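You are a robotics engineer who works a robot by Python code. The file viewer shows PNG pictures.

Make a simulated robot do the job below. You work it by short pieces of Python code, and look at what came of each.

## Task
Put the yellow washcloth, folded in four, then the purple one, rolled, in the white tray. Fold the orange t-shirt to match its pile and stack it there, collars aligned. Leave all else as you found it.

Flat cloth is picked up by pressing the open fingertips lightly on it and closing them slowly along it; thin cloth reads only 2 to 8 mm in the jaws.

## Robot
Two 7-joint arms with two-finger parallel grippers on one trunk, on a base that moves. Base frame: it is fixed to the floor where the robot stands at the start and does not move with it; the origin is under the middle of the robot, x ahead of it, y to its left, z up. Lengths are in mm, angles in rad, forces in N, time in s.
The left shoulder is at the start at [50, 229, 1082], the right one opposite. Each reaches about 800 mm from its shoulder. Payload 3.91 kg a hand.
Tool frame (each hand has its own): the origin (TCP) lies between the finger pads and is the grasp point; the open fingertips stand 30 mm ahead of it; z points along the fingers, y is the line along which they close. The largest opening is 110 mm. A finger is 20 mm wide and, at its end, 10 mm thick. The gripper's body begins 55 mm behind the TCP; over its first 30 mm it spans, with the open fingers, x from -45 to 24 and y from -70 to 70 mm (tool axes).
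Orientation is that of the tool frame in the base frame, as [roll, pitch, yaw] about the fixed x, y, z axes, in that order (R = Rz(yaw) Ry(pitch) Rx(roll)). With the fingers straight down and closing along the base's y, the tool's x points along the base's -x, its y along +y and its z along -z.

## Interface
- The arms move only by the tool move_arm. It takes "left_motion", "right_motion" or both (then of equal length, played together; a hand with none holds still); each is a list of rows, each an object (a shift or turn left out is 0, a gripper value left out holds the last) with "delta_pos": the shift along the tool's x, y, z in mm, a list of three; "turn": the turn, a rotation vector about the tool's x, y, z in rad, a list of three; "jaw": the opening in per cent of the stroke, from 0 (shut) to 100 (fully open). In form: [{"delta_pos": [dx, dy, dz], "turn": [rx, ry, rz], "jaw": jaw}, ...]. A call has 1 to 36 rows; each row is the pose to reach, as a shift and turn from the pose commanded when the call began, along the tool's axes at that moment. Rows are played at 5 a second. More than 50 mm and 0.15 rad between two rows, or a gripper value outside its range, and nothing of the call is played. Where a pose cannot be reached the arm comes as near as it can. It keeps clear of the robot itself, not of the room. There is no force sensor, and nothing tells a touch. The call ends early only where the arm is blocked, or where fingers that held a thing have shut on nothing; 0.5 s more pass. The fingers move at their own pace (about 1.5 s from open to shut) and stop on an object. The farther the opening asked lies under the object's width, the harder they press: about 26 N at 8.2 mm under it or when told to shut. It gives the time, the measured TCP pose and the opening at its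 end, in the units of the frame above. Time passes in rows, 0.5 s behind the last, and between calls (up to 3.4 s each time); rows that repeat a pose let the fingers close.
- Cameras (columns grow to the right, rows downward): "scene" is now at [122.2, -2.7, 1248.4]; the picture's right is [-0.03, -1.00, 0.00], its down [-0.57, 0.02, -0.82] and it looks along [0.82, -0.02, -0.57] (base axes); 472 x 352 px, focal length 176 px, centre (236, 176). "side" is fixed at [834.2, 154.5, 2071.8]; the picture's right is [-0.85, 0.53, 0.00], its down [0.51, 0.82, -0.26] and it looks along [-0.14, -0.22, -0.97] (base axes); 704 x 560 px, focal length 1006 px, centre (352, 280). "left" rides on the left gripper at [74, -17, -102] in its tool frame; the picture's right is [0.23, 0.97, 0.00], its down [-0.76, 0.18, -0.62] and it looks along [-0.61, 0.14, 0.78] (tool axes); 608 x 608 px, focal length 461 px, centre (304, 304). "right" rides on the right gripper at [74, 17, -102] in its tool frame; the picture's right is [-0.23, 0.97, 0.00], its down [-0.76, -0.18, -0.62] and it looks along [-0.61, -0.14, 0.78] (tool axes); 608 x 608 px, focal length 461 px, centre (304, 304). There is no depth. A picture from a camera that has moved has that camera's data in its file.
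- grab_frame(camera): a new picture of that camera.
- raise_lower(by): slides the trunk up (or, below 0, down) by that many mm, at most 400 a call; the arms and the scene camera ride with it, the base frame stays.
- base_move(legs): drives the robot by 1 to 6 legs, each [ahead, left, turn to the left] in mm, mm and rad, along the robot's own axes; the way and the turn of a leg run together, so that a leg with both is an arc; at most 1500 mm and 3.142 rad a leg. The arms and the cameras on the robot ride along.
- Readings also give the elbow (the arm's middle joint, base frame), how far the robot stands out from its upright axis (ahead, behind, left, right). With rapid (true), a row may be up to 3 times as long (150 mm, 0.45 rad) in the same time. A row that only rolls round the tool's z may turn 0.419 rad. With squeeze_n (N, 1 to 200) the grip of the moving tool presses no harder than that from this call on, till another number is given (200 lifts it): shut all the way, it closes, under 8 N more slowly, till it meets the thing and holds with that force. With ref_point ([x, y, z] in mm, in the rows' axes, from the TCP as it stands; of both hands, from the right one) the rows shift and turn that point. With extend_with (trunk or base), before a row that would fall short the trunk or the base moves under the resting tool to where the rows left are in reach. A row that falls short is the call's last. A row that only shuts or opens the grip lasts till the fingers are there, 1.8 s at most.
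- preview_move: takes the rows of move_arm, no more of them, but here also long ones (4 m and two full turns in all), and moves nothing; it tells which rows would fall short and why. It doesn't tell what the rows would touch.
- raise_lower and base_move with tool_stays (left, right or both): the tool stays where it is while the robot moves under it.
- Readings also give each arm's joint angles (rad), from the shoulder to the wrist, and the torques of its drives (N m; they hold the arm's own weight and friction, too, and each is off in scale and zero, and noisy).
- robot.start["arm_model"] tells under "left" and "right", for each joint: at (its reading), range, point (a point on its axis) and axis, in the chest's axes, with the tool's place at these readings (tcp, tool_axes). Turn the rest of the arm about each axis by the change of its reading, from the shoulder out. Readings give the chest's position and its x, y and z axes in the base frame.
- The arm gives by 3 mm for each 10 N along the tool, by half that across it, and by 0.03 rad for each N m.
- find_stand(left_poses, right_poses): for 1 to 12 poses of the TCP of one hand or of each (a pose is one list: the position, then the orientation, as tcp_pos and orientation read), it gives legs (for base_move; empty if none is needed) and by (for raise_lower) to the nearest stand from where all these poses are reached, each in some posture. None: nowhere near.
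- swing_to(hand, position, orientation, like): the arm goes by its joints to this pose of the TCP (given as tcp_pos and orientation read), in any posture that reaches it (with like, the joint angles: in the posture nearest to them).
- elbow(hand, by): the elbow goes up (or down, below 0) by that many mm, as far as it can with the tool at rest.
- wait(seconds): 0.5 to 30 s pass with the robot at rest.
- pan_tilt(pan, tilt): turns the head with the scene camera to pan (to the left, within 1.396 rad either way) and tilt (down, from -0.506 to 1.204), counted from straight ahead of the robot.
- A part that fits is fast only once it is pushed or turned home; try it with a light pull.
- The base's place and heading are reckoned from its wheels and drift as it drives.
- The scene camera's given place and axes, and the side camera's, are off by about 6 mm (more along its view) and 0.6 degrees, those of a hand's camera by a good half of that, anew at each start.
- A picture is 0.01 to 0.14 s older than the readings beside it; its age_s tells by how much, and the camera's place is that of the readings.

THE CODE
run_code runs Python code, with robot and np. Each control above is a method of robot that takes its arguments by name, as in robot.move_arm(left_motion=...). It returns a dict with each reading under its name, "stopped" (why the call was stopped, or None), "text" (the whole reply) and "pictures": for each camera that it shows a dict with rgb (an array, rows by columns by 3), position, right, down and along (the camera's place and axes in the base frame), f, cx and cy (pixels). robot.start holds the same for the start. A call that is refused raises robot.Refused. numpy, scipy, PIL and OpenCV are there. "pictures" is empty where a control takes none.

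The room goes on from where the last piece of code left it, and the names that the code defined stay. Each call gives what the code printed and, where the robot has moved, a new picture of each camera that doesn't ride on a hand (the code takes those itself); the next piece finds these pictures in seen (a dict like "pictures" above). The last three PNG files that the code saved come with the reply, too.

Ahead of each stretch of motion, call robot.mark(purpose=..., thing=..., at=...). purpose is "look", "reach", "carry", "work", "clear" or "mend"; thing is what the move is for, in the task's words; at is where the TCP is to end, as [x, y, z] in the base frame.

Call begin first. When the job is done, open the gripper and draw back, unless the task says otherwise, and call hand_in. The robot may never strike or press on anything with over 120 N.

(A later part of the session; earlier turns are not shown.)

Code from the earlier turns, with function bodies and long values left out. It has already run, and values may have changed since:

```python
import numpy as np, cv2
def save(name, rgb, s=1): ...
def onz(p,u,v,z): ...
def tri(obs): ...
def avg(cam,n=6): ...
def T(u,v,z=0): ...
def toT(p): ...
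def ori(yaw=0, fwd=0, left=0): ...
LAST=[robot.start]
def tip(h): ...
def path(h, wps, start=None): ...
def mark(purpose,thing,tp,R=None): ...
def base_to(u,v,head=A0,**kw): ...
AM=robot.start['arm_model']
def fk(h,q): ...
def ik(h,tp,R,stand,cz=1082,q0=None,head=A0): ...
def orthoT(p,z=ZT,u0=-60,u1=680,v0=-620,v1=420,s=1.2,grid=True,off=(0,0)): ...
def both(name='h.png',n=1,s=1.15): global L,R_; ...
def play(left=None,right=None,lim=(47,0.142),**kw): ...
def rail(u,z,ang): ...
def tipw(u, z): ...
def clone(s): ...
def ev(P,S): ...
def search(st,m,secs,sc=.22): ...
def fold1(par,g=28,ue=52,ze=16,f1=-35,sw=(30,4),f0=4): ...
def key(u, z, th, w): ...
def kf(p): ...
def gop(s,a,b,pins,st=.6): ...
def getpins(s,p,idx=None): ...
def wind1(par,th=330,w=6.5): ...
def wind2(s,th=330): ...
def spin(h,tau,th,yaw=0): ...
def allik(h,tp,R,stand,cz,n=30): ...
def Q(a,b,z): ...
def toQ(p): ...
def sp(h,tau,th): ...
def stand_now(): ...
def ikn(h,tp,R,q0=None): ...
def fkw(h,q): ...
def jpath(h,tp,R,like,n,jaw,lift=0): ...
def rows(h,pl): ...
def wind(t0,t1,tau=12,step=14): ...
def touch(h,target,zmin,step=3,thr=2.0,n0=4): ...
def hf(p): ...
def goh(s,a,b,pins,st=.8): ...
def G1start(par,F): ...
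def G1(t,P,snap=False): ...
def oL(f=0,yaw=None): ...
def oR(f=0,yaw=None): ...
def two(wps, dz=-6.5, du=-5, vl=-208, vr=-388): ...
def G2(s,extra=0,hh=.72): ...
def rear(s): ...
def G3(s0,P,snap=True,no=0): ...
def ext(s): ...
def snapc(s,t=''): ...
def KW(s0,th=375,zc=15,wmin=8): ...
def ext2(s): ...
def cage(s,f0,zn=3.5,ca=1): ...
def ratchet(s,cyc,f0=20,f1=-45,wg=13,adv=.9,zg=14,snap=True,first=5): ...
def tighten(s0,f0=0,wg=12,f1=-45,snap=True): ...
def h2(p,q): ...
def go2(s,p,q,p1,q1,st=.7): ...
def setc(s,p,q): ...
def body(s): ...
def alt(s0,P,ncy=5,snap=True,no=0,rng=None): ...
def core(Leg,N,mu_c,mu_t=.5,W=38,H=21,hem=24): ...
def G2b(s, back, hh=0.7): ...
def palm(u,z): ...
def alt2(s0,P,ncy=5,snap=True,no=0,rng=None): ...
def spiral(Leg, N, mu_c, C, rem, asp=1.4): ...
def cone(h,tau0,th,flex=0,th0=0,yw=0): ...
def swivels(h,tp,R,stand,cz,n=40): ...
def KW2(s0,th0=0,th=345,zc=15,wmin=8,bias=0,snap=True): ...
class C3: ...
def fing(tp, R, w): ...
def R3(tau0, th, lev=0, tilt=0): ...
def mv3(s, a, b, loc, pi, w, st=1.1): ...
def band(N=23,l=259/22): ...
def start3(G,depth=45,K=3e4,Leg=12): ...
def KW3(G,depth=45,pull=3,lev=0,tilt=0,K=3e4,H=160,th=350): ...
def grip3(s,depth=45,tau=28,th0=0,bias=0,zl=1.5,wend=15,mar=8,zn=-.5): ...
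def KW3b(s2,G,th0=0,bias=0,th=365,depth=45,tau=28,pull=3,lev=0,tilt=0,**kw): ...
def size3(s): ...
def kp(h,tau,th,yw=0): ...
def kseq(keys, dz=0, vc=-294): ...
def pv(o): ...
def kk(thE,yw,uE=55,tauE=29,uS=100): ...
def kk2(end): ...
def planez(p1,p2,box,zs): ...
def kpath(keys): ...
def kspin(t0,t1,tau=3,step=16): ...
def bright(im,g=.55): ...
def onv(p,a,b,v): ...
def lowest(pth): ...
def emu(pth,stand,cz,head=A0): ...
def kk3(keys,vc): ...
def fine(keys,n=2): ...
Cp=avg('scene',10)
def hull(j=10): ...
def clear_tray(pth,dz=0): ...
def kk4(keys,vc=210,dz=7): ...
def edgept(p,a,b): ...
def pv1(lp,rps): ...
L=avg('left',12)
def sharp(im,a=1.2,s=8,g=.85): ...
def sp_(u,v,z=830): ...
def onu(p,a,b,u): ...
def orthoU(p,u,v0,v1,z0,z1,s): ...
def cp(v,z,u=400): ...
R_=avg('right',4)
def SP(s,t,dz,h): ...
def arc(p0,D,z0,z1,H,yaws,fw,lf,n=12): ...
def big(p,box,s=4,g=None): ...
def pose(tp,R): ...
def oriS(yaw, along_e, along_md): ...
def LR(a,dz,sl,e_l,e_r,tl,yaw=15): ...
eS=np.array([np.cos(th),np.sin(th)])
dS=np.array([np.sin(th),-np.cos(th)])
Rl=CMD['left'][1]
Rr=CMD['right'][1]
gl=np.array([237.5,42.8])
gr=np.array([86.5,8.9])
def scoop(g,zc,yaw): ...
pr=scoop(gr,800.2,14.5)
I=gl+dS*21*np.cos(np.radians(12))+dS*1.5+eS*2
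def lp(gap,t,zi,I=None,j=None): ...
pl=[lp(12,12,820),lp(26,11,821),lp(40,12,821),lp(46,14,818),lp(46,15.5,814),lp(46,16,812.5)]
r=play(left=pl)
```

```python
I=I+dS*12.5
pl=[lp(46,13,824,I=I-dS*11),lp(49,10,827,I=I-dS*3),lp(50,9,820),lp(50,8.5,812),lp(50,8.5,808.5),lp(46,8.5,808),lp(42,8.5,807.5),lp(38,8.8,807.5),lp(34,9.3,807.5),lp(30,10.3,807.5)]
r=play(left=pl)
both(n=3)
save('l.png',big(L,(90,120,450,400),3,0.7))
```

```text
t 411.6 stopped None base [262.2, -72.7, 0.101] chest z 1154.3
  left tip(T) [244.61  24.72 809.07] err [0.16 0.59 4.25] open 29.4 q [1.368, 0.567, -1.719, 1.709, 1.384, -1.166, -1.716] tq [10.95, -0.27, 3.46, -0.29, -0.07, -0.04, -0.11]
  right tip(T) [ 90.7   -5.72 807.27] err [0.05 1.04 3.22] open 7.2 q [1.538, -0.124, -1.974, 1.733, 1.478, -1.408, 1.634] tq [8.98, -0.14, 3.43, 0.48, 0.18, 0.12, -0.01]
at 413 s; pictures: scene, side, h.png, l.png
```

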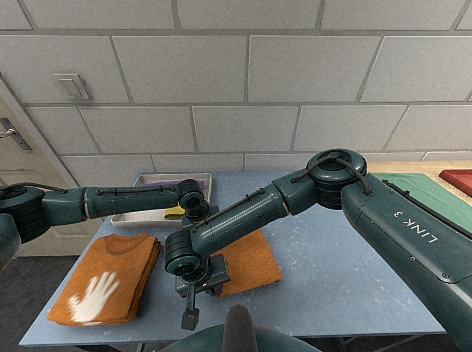

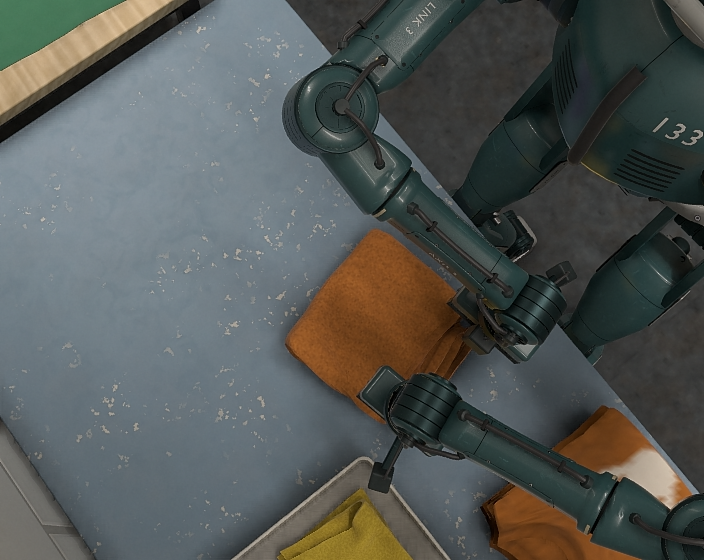

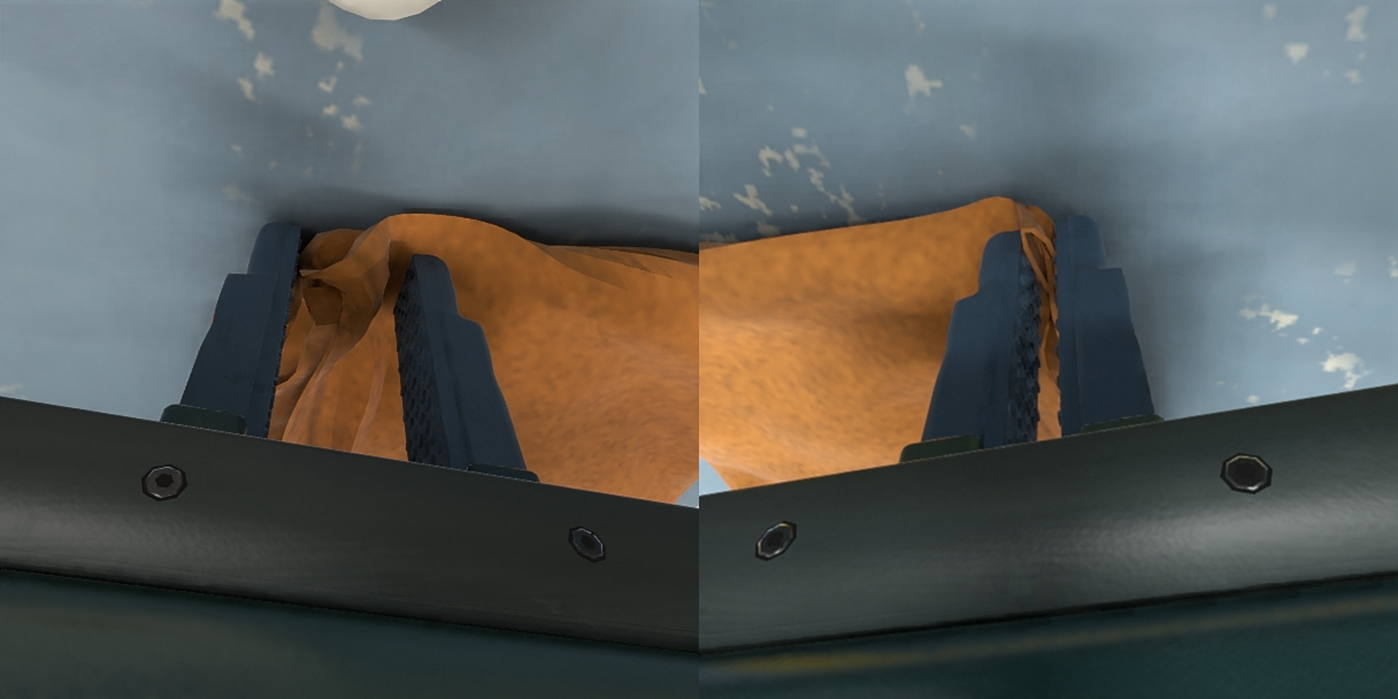

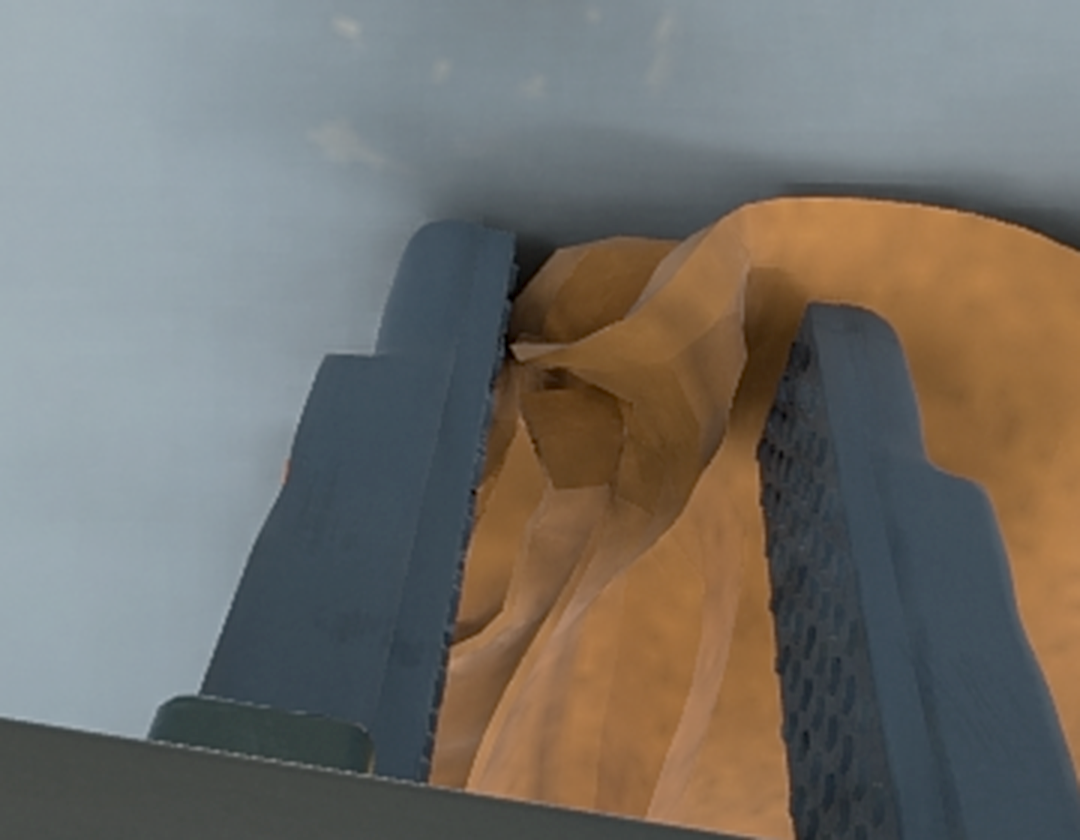

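```python
for nm,c in (('collar bit',(185.7,276)),('corner',(275,203)),('edge at finger',(261,220)),('finger edge',(261.5,198))):
    print(nm,[np.round(toT(onz(L,*c,z)),1) for z in (805,810,815,820)])
save('l.png',big(avg('left',6),(170,160,360,330),6,0.5))
save('s.png',big(avg('side',6),(340,330,490,460),8,0.6))
```

```text
collar bit [array([213.6,  54. , 805. ]), array([217.1,  55.1, 810. ]), array([220.7,  56.1, 815. ]), array([224.2,  57.2, 820. ])]
corner [array([250.2,  37.4, 805. ]), array([252.3,  39.1, 810. ]), array([254.5,  40.8, 815. ]), array([256.6,  42.5, 820. ])]
edge at finger [array([243.,  39., 805.]), array([245.4,  40.7, 810. ]), array([247.8,  42.3, 815. ]), array([250.2,  44. , 820. ])]
finger edge [array([250.1,  42.1, 805. ]), array([252.3,  43.6, 810. ]), array([254.4,  45.1, 815. ]), array([256.6,  46.7, 820. ])]
at 413 s; pictures: l.png, s.png
```

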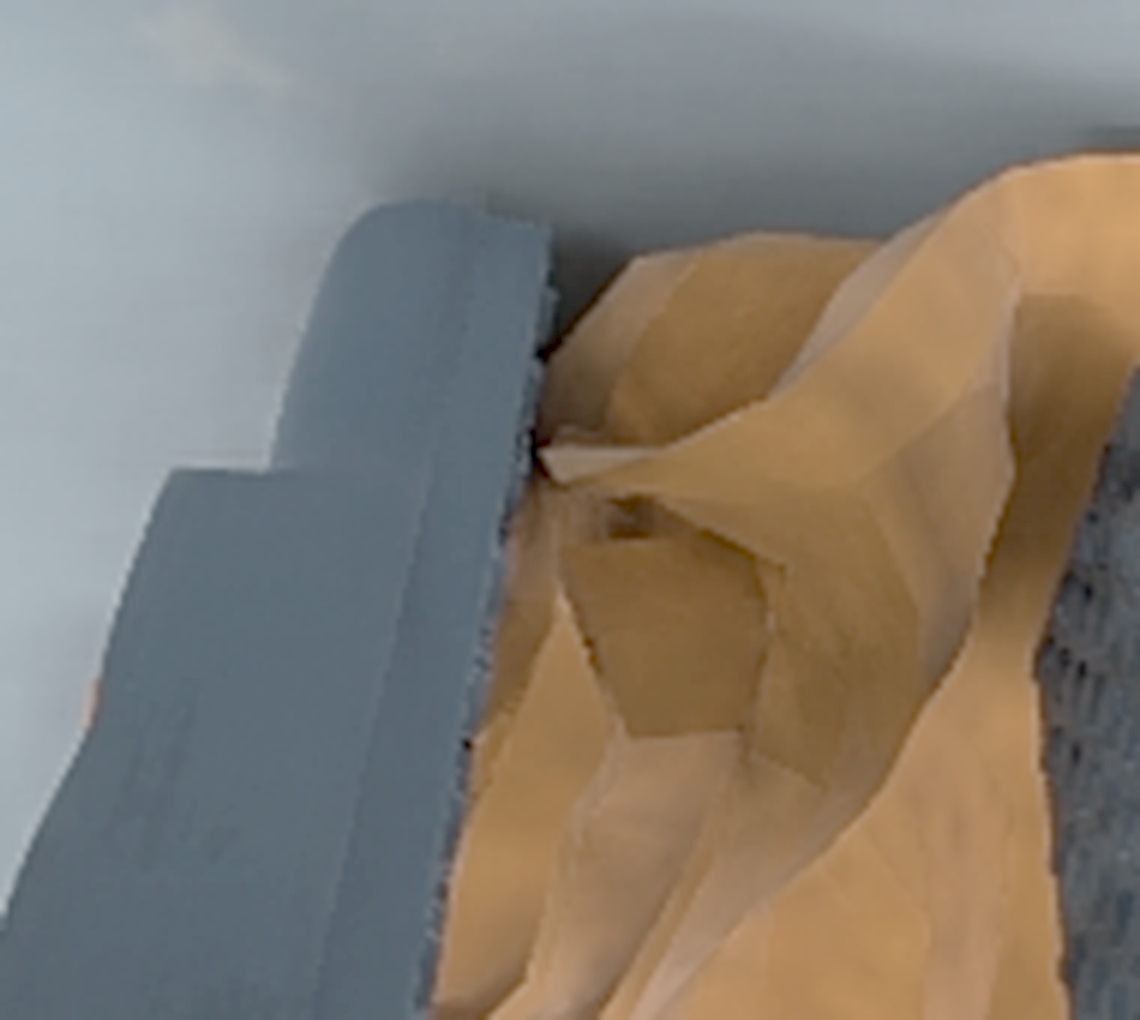

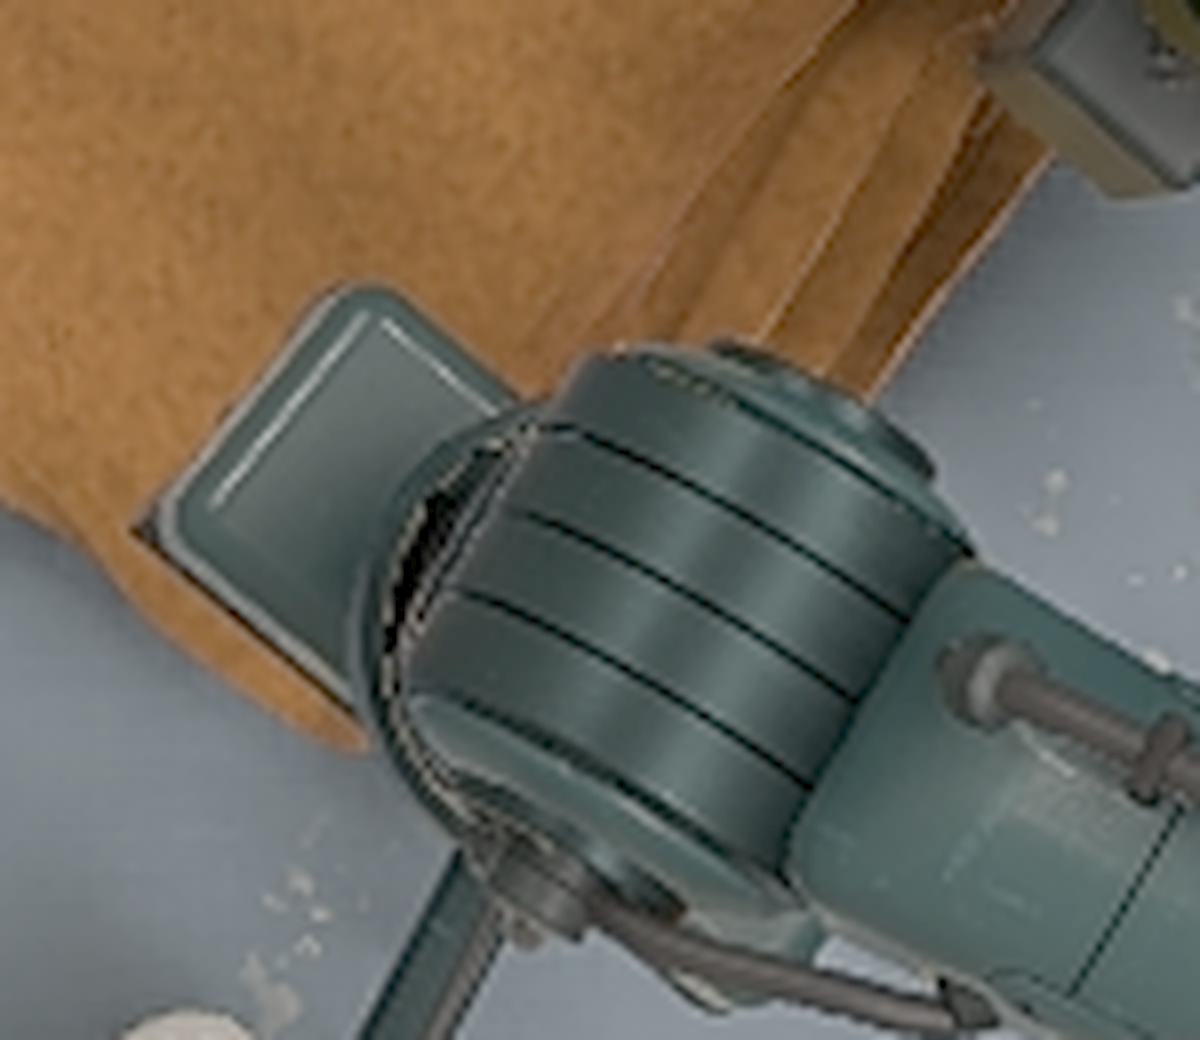

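```python
r=play(left=[lp(26,11.5,807.5),lp(22,13,807.5),lp(18,15,807.5)])
both(n=3)
save('l.png',big(avg('left',6),(170,160,360,330),6,0.5))
```

```text
t 414.4 stopped None base [262.2, -72.7, 0.101] chest z 1154.4
  left tip(T) [246.15  19.01 809.71] err [0.16 0.75 4.54] open 18.4 q [1.34, 0.604, -1.695, 1.726, 1.386, -1.094, -1.754] tq [11.13, -0.18, 3.09, 0.05, -0.16, 0.19, -0.09]
  right tip(T) [ 90.6   -5.71 807.37] err [-0.05  1.04  3.32] open 7.2 q [1.538, -0.124, -1.976, 1.733, 1.478, -1.408, 1.634] tq [9.11, -0.01, 3.54, 0.07, 0.2, 0.1, 0.01]
at 414 s; pictures: scene, side, h.png, l.png
```

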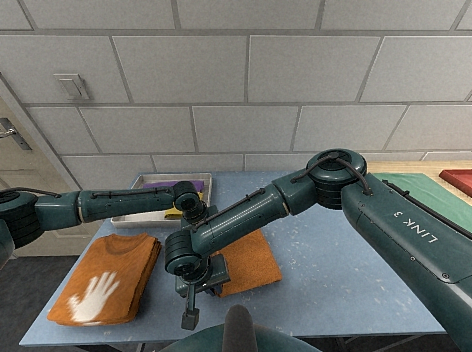

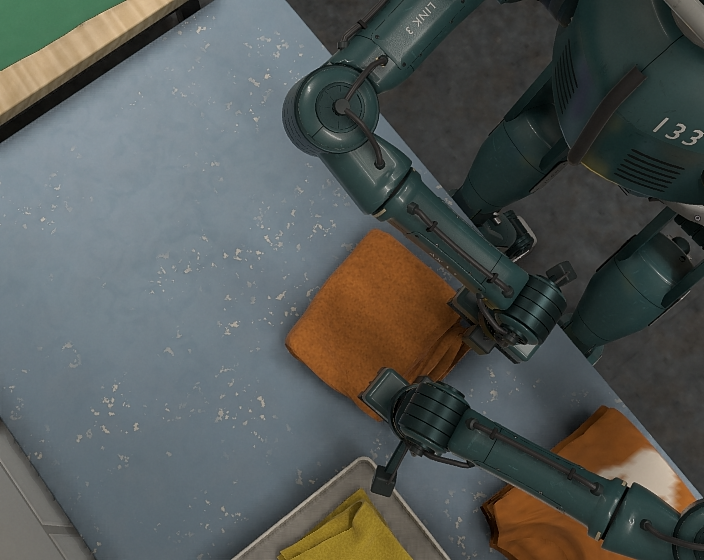

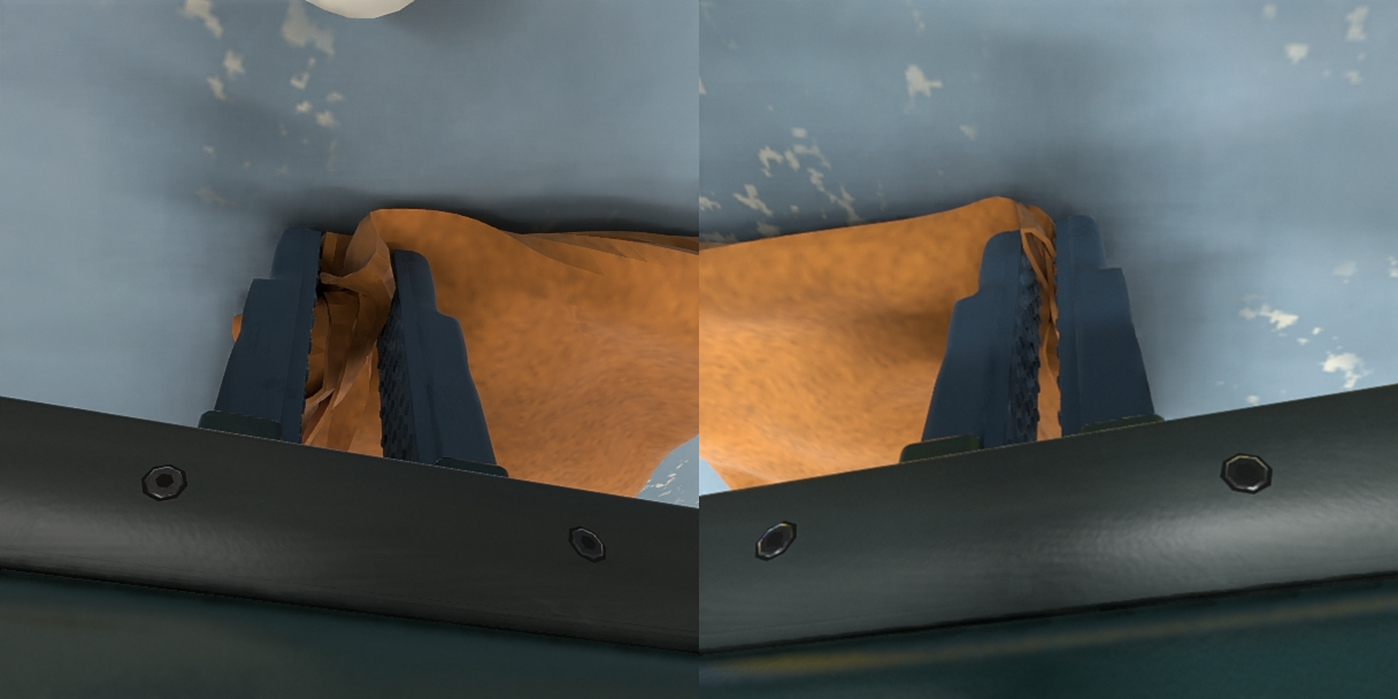

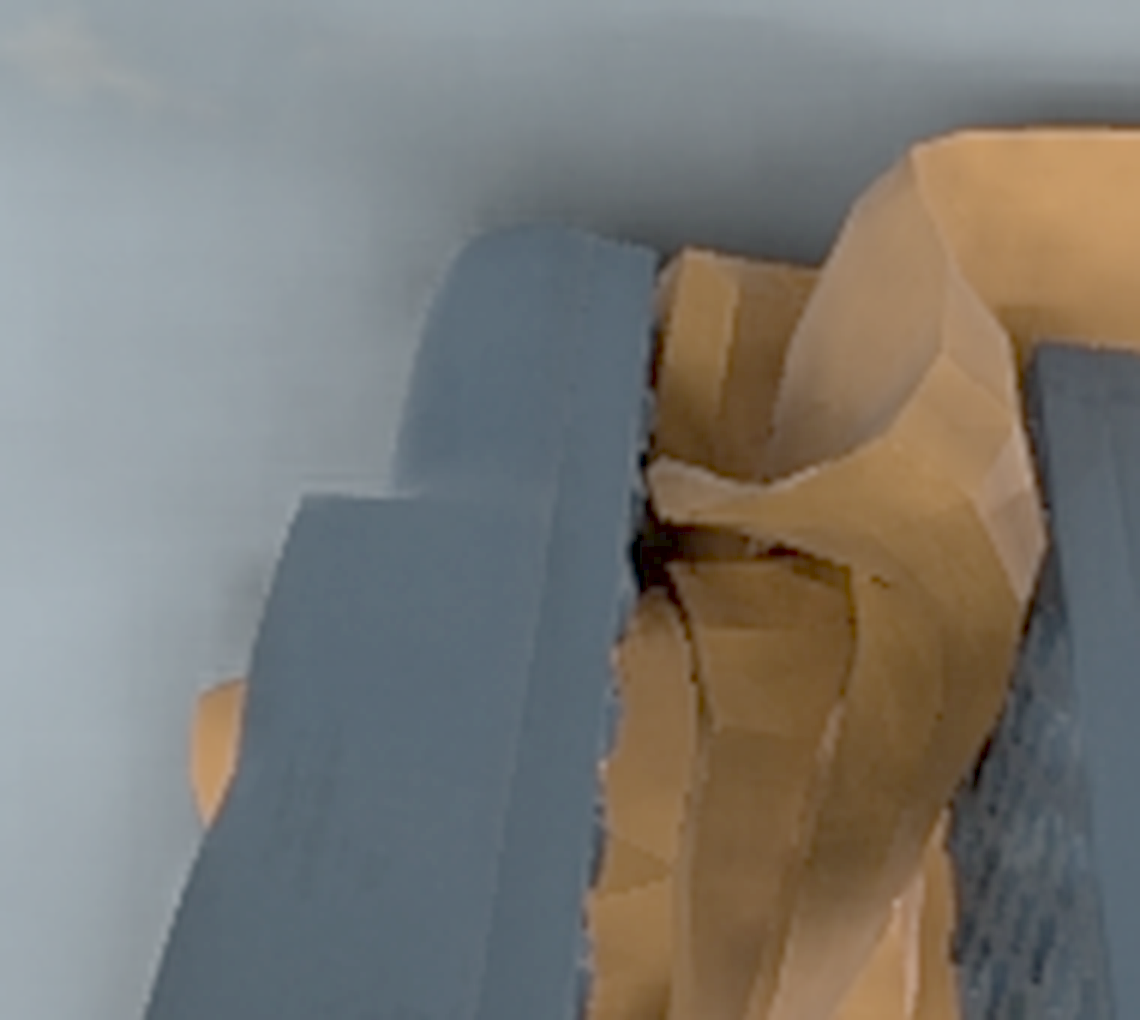

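```python
r=play(left=[lp(14,16,807.5),lp(10,16,808),lp(5,16,808.5),lp(0,15,809),lp(0,15,809),lp(0,15,809)])
both(n=3)
save('l.png',big(avg('left',6),(170,160,360,330),6,0.5))
# the pile, as seen now
C=avg('scene',6);S=avg('side',6)
save('p.png',np.hstack([orthoT(C,z=856,u0=-20,u1=300,v0=130,v1=420,s=2.4),orthoT(Cp,z=856,u0=-20,u1=300,v0=130,v1=420,s=2.4)]))
```

```text
t 415.7 stopped None base [262.2, -72.7, 0.101] chest z 1154.4
  left tip(T) [246.73  12.48 811.68] err [-0.28 -1.15  3.71] open 7.7 q [1.34, 0.592, -1.689, 1.721, 1.388, -1.094, -1.747] tq [10.94, 1.45, 2.97, -0.06, -0.31, -0.16, -0.2]
  right tip(T) [ 90.69  -5.82 807.37] err [0.05 0.94 3.32] open 7.2 q [1.538, -0.124, -1.974, 1.733, 1.478, -1.408, 1.634] tq [9.36, 0.2, 3.68, 0.16, 0.21, 0.15, -0.05]
at 416 s; pictures: scene, side, h.png, l.png, p.png
```

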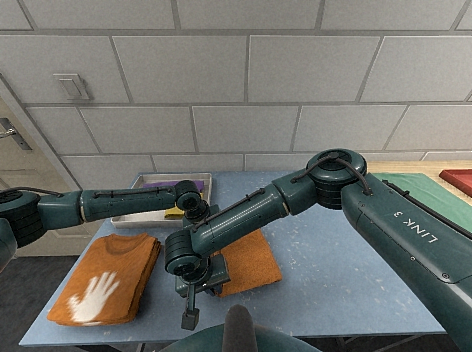

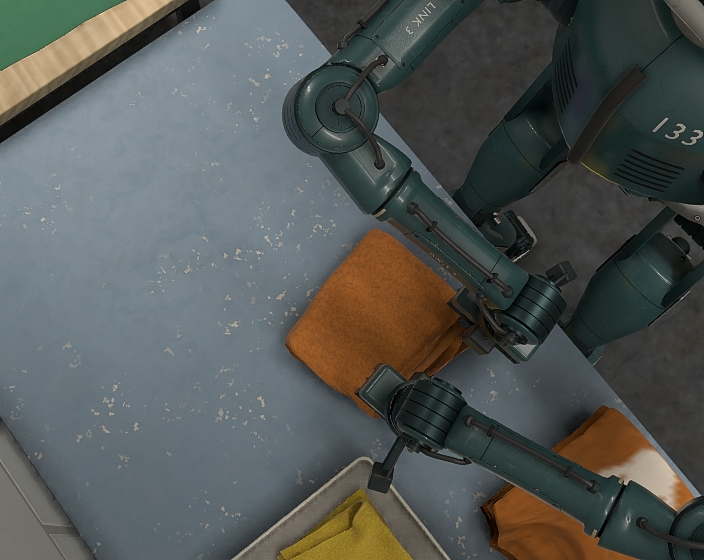

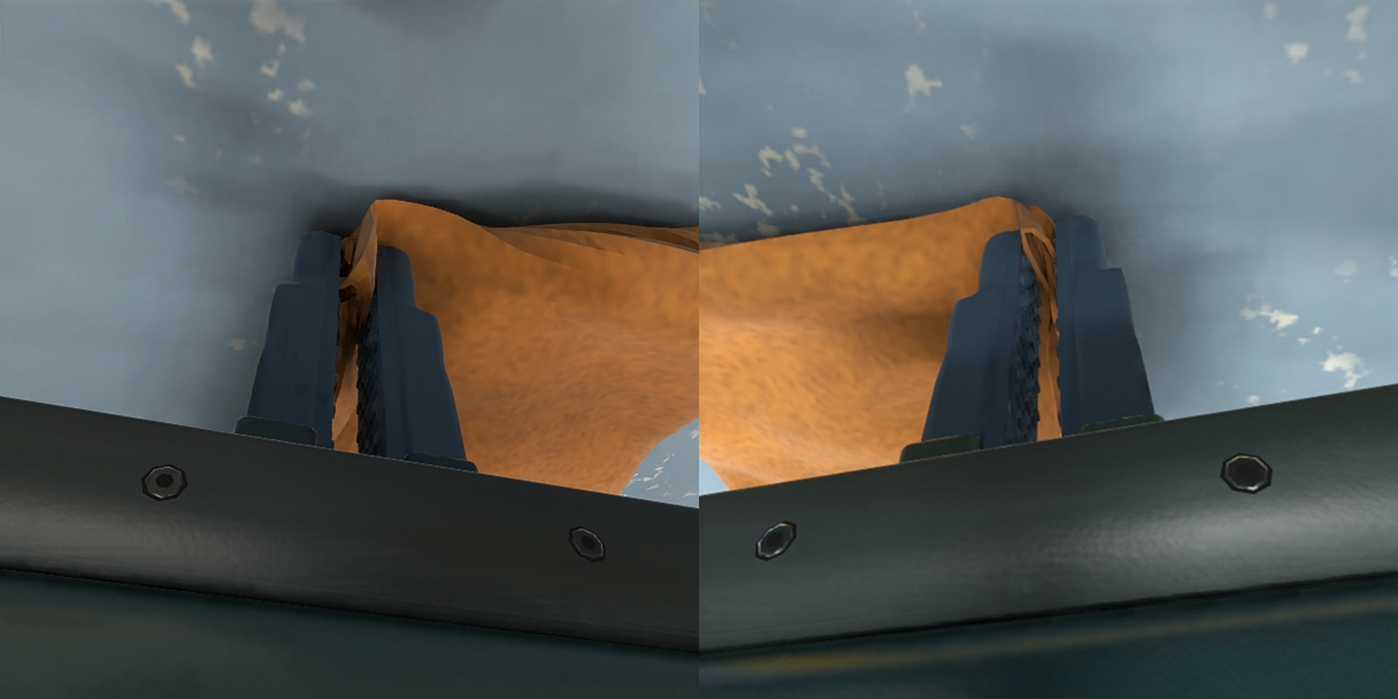

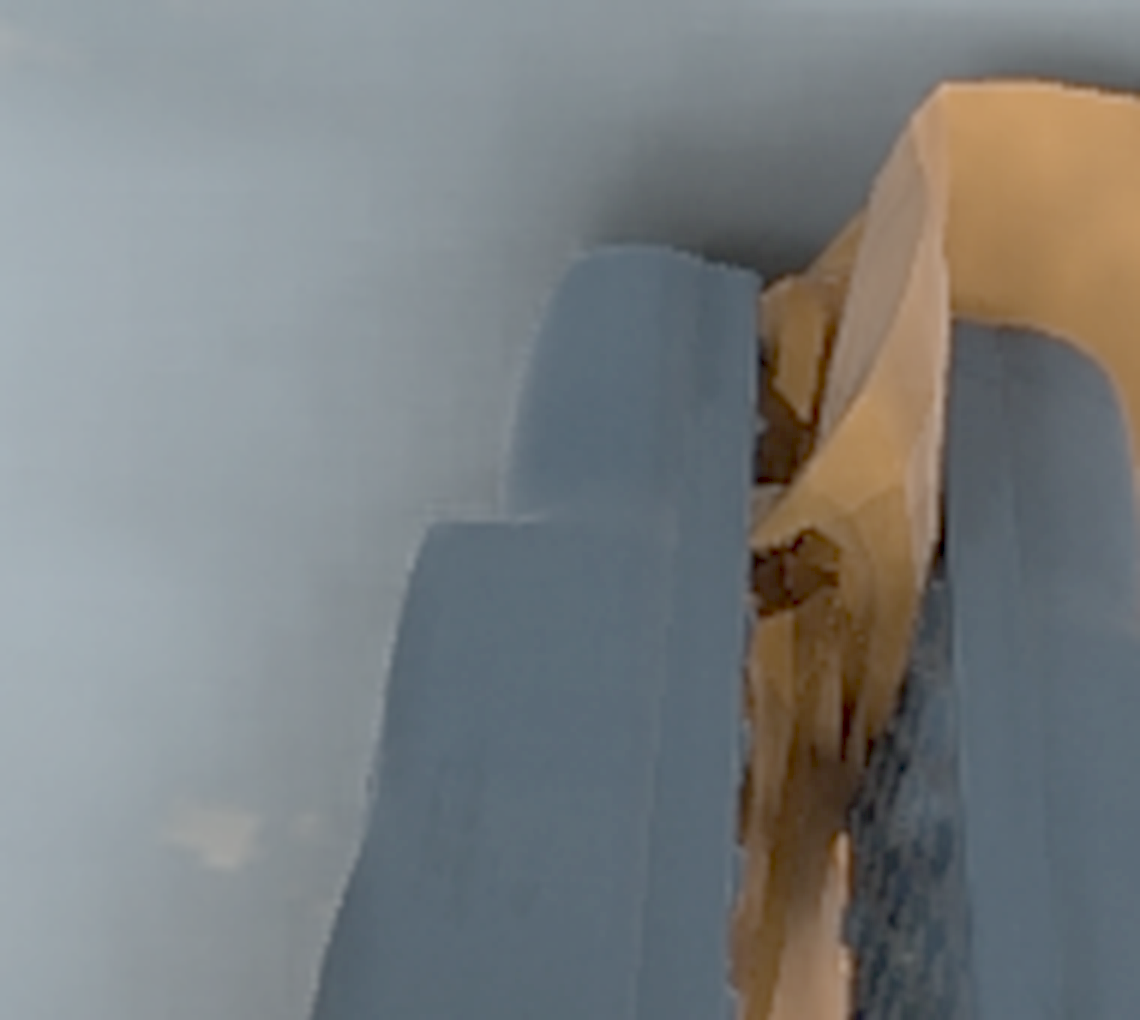

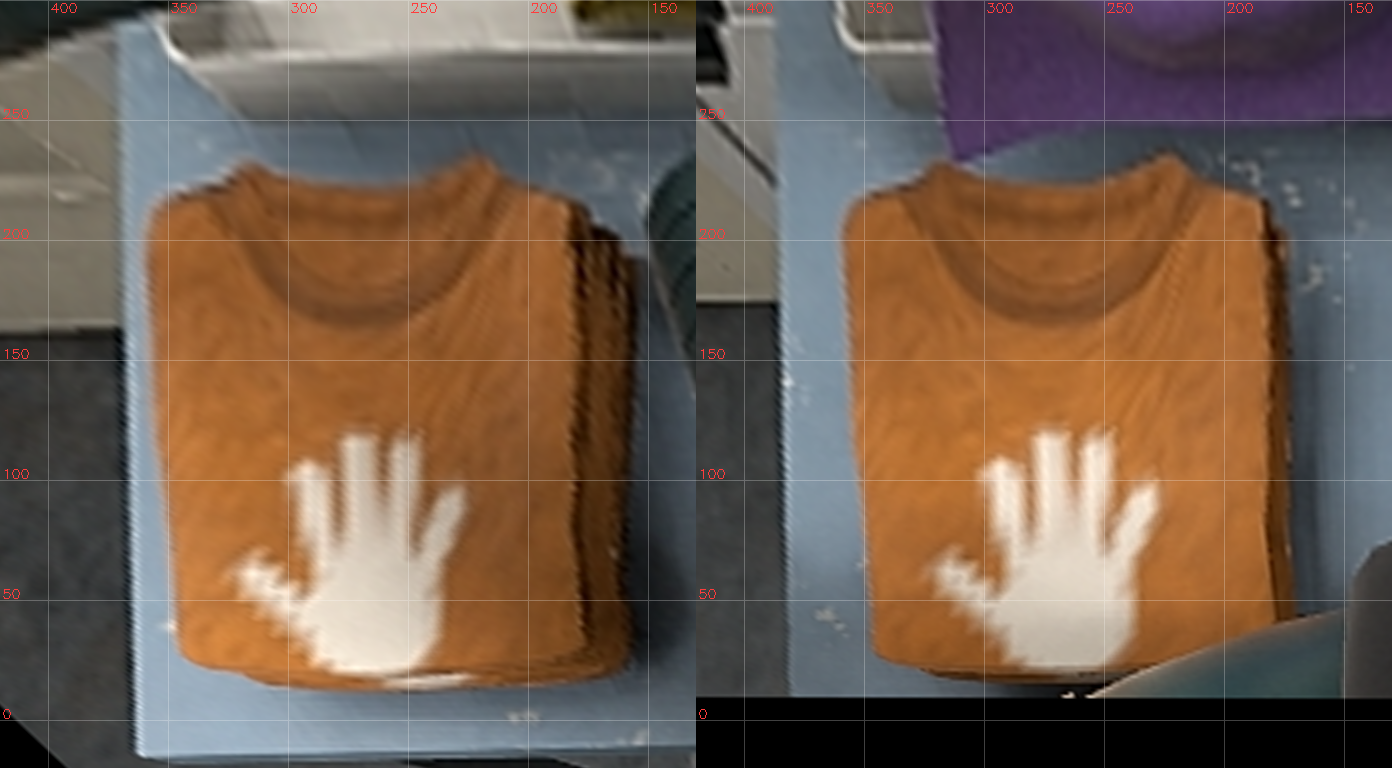

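```python
def pair(c,zr,phi,tilt,hs=73.5,lag=0,dzl=-3.5,j=0,out=0):
    a=np.radians(phi);e=np.array([np.cos(a),np.sin(a)]);d=np.array([np.sin(a),-np.cos(a)]);c=np.array(c,float)
    wl=-d*tilt-e*out;wr=-d*tilt+e*out
    return (T(*(c+e*hs+d*lag/2),zr+dzl),ori(phi-180,*wl),j),(T(*(c-e*hs-d*lag/2),zr),ori(phi,*wr),j)
def pp(w,start=(None,None)):
    return path('left',[(n,*x[0]) for n,x in w],start=start[0]),path('right',[(n,*x[1]) for n,x in w],start=start[1])
print(toT(tip('left')),toT(tip('right')))
w=[(2,pair((169,1),832,14.5,-12,75,18,3)),(3,pair((170,-8),915,16,-4,74,8,0)),(3,pair((160,0),1000,28,2,73.5,2,-3)),(4,pair((122,42),1058,60,10)),(4,pair((75,88),1068,91,20))]
pl,pr=pp(w)
r=play(left=pl,right=pr,preview=True)
for st in ((-215,128),(-240,128)):
    ql=LAST[0]['left_joint angles'];qr=LAST[0]['right_joint angles']
    for c,z,t in (((50,268),1068,20),((0,268),1012,25),((85,268),975,27),((190,268),872,30)):
        a,b=pair(c,z,91,t)
        ql,el=ik('left',a[0],a[1],st,1155,ql);qr,er=ik('right',b[0],b[1],st,1155,qr)
        print(st,c,round(el,1),np.round(ql,2),round(er,1),np.round(qr,2))
print(AM['left']['range'])
```

```text
[247.12  13.6  807.96] [ 90.55  -6.74 804.05]
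{'left': (np.float64(31.0), 0.078), 'right': (np.float64(30.9), 0.078)} 24
every row is in reach
(-215, 128) (50, 268) 0.0 [ 2.03  1.03 -1.66  2.2   2.28 -1.79 -0.31] 0.0 [ 1.59  0.01 -1.21  1.7   2.01 -1.86  0.23]
(-215, 128) (0, 268) 0.0 [ 1.93  1.1  -1.74  2.39  2.21 -1.68 -0.26] 0.0 [ 1.46  0.02 -1.3   1.85  1.97 -1.74  0.32]
(-215, 128) (85, 268) 0.0 [ 1.81  0.95 -1.81  2.06  2.09 -1.68 -0.46] 0.0 [ 1.42  0.04 -1.35  1.57  1.9  -1.8   0.01]
(-215, 128) (190, 268) 0.0 [ 1.57  0.68 -1.88  1.5   1.98 -1.63 -0.79] 0.0 [ 1.33 -0.09 -1.48  0.95  1.76 -1.79 -0.51]
(-240, 128) (50, 268) 0.0 [ 2.02  0.99 -1.68  2.11  2.24 -1.81 -0.37] 0.0 [ 1.61  0.02 -1.23  1.62  1.99 -1.88  0.15]
(-240, 128) (0, 268) 0.0 [ 1.92  1.06 -1.75  2.3   2.19 -1.69 -0.31] 0.0 [ 1.47  0.03 -1.3   1.78  1.97 -1.76  0.24]
(-240, 128) (85, 268) 0.0 [ 1.8   0.9  -1.81  1.96  2.09 -1.7  -0.52] 0.0 [ 1.44  0.03 -1.36  1.47  1.89 -1.82 -0.08]
(-240, 128) (190, 268) 0.0 [ 1.57  0.62 -1.88  1.37  1.98 -1.66 -0.85] 0.0 [ 1.35 -0.17 -1.49  0.76  1.76 -1.81 -0.63]
[[-1.15192, 2.96706], [-0.40143, 2.56563], [-2.56563, 2.56563], [0.03491, 2.51327], [-2.86234, 2.86234], [-2.00713, 2.00713], [-3.00197, 3.00197]]
at 416 s; pictures: scene, side
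```

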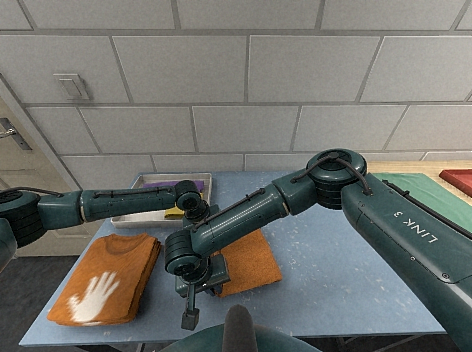

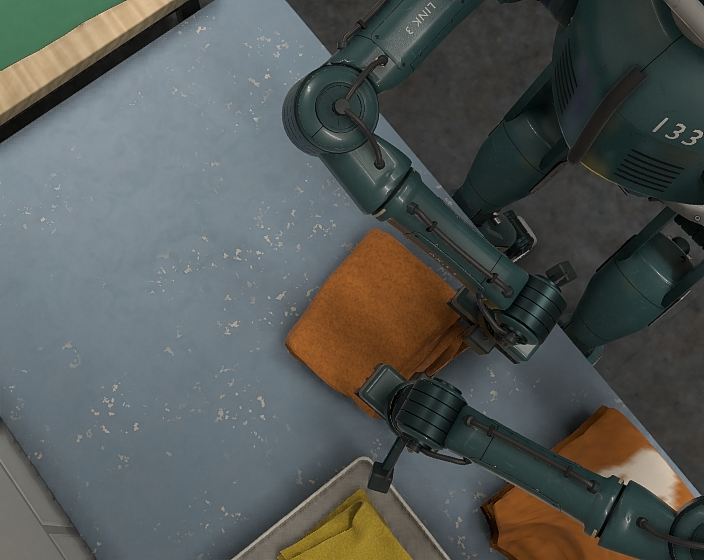

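```python
mark('carry',"orange t-shirt",T(190,340,878),ori(-89,-30))
r=play(left=pl[:6],right=pr[:6])
both(n=2)
```

```text
t 417.9 stopped None base [262.2, -72.7, 0.101] chest z 1154.9
  left tip(T) [238.69  12.11 943.52] err [-0.51 -0.51 -0.49] open 7.0 q [1.621, 0.476, -1.606, 1.728, 1.616, -1.518, -1.545] tq [14.26, 0.75, 5.42, -0.8, -0.03, -0.11, -0.12]
  right tip(T) [ 96.93 -28.36 945.32] err [-0.36  0.2   0.17] open 5.0 q [1.745, 0.162, -1.684, 1.984, 1.695, -1.463, 1.457] tq [11.63, 1.21, 6.28, -0.71, 0.17, -0.03, -0.08]
at 418 s; pictures: scene, side, h.png
```

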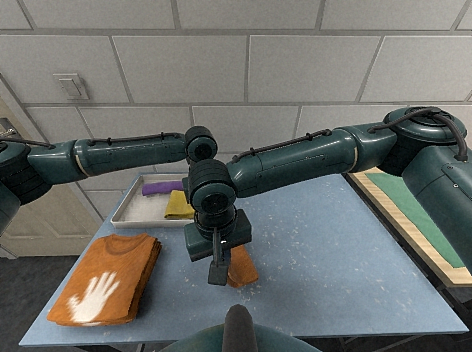

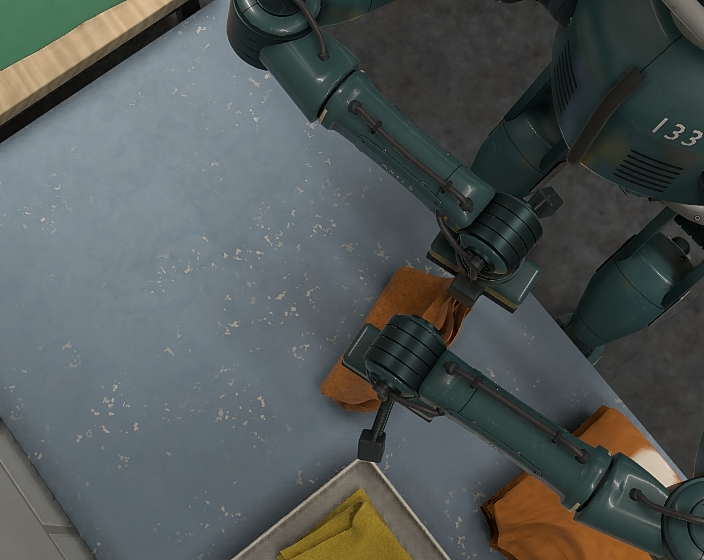

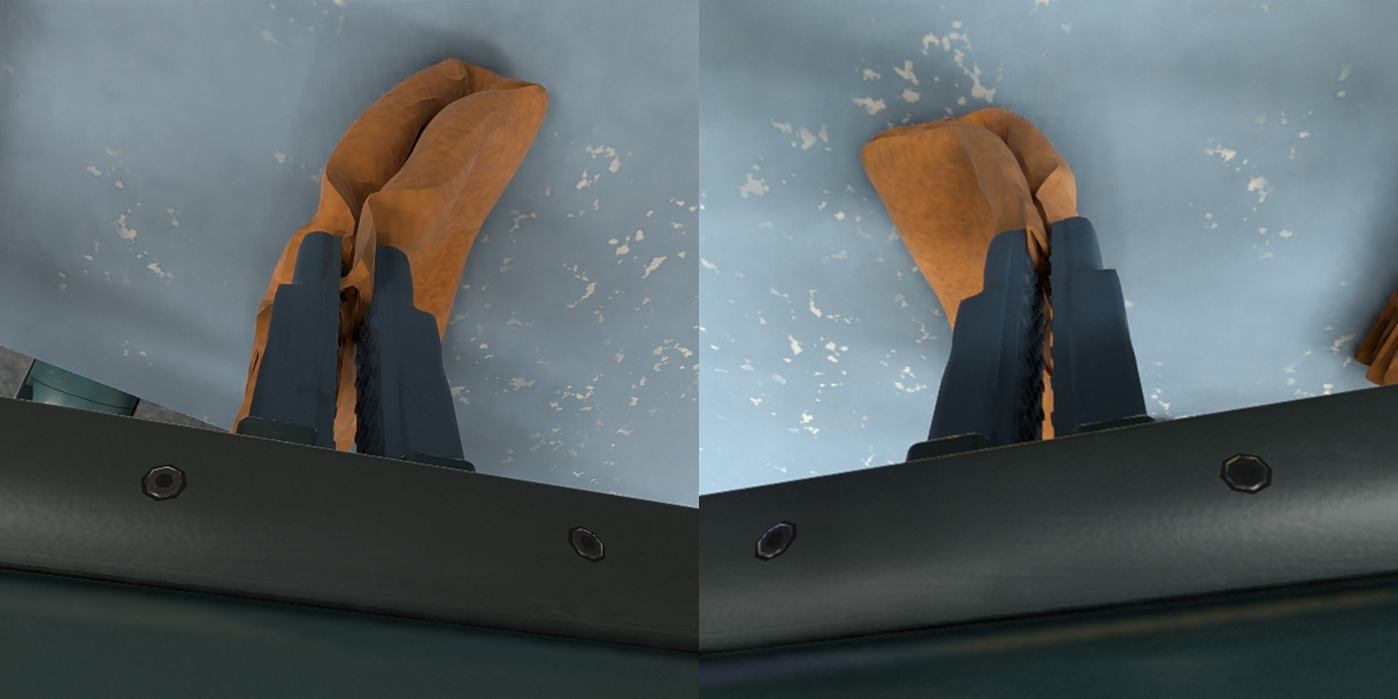

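```python
r=play(left=pl[6:],right=pr[6:])
if not r['stopped'] and r['right_opening']>3 and r['left_opening']>3:
    r=base_to(-215,124,head=stand_now()[2])
both(n=3)
C=avg('scene',6);S=avg('side',4)
save('c.png',big(C,(60,120,300,352),4))
```

```text
t 422.0 stopped None base [262.2, -72.7, 0.101] chest z 1155.2
  left tip(T) [  73.65  160.81 1064.05] err [ 0.   -0.68 -0.45] open 6.9 q [1.946, 1.0, -1.593, 2.129, 2.234, -1.841, -0.333] tq [10.07, -1.55, 4.26, -2.24, 0.29, -0.34, -0.08]
  right tip(T) [  75.9    15.33 1067.7 ] err [-0.46  0.78 -0.3 ] open 4.8 q [1.702, 0.033, -1.326, 1.621, 2.077, -1.784, 0.112] tq [11.75, 1.25, 6.51, -0.73, 0.28, 0.17, -0.07]
t 424.6 stopped None base [243.9, 97.0, 0.09] chest z 1155.2
  left tip(T) [  72.32  334.63 1063.85] err [0. 0. 0.] open 6.9 q [1.944, 1.0, -1.593, 2.128, 2.234, -1.843, -0.335] tq [10.01, -1.54, 4.23, -2.2, 0.32, -0.27, -0.01]
  right tip(T) [  74.08  188.03 1068.09] err [0. 0. 0.] open 4.8 q [1.702, 0.037, -1.326, 1.625, 2.075, -1.782, 0.113] tq [11.93, 1.31, 6.25, -0.51, 0.39, 0.2, -0.08]
 stand(T) [-213.42  118.67    0.  ] [420.0, 300.0, 540.0, 300.0]
at 425 s; pictures: scene, side, h.png, c.png
```

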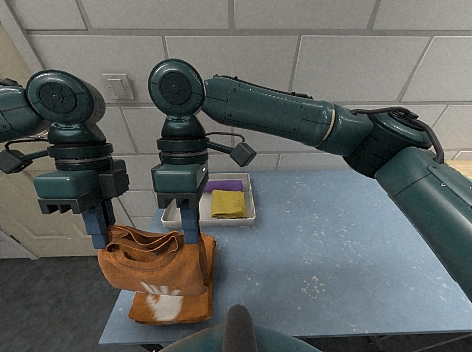

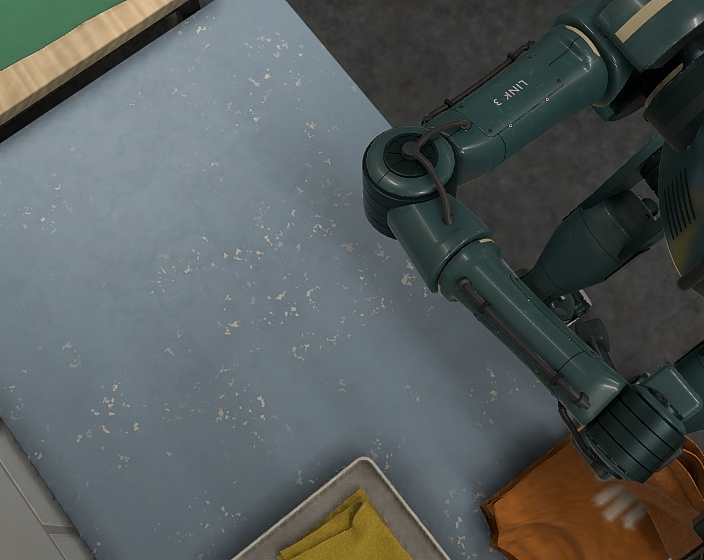

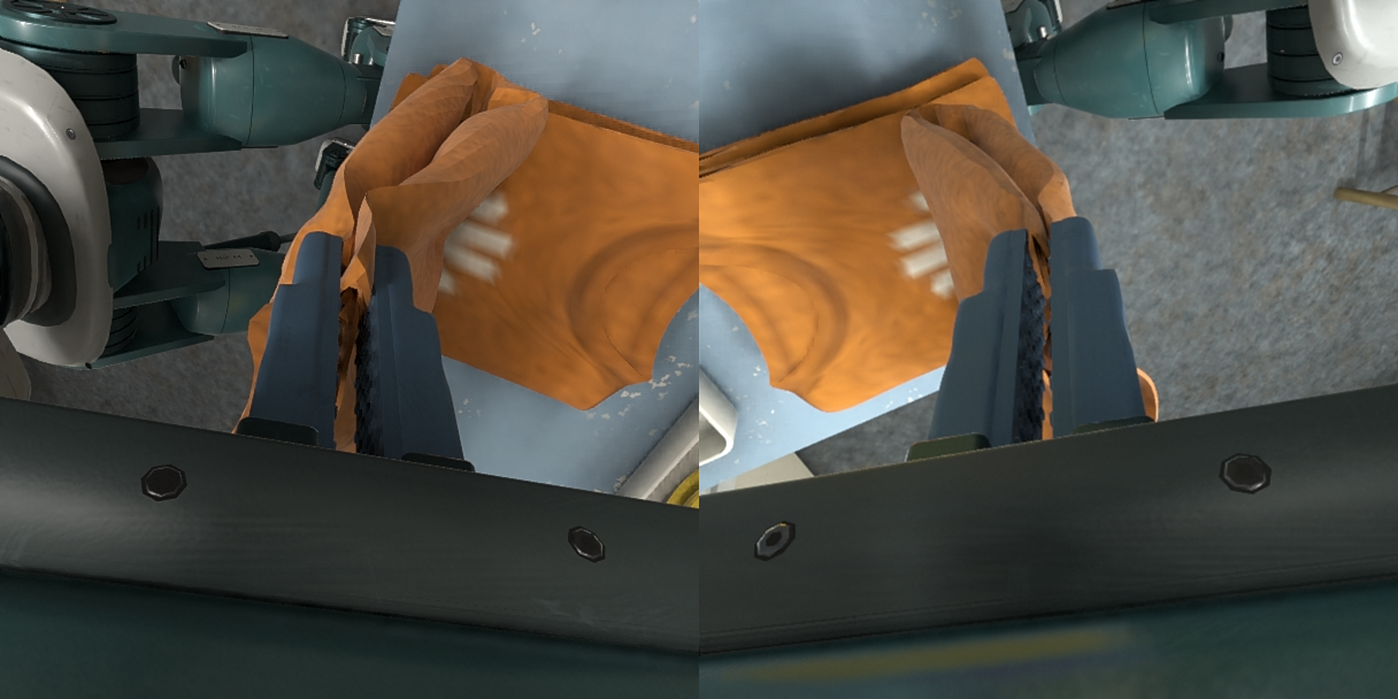

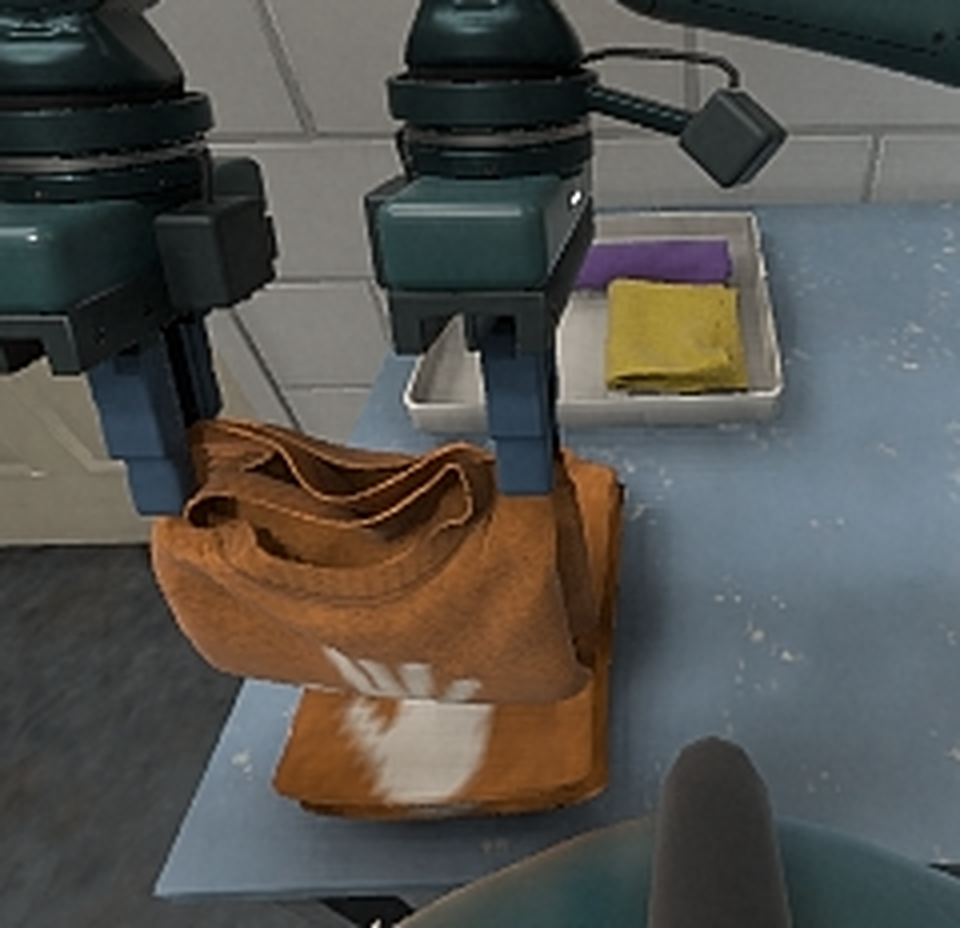

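```python
Lz=L;Rz=R_;Cz=C
save('p.png',np.hstack([orthoT(L,z=855,u0=-20,u1=280,v0=150,v1=400,s=2.2),orthoT(R_,z=849,u0=-20,u1=280,v0=150,v1=400,s=2.2),orthoT(C,z=856,u0=-20,u1=280,v0=150,v1=400,s=2.2)]))
for nm,a,b in (('print tip mid',(513,243),(893,236)),):
    print(nm,toT(tri([(L,a[0]/1.15,a[1]/1.15),(R_,(b[0]-699)/1.15,b[1]/1.15)])))
print('bottom L',[np.round(toT(onz(L,x/1.15,y/1.15,z)),0) for x,y in ((462,60),(547,98)) for z in (890,900,910,920)])
print('bottom R',[np.round(toT(onz(R_,(x-699)/1.15,y/1.15,z)),0) for x,y in ((903,115),(985,107)) for z in (890,900,910,920)])
```

```text
Traceback (most recent call last):
  File "code225", line 4, in <module>
    print(nm,toT(tri([(L,a[0]/1.15,a[1]/1.15),(R_,(b[0]-699)/1.15,b[1]/1.15)])))
             ~~~^^^^^^^^^^^^^^^^^^^^^^^^^^^^^^^^^^^^^^^^^^^^^^^^^^^^^^^^^^^^^^^
  File "code6", line 4, in toT
    def toT(p): p=np.asarray(p,float); return np.array([(p-O)@U,(p-O)@V,p[2]])
                  ~~~~~~~~~~^^^^^^^^^
ValueError: setting an array element with a sequence. The requested array has an inhomogeneous shape after 1 dimensions. The detected shape was (2,) + inhomogeneous part.
at 425 s; pictures: p.png
```

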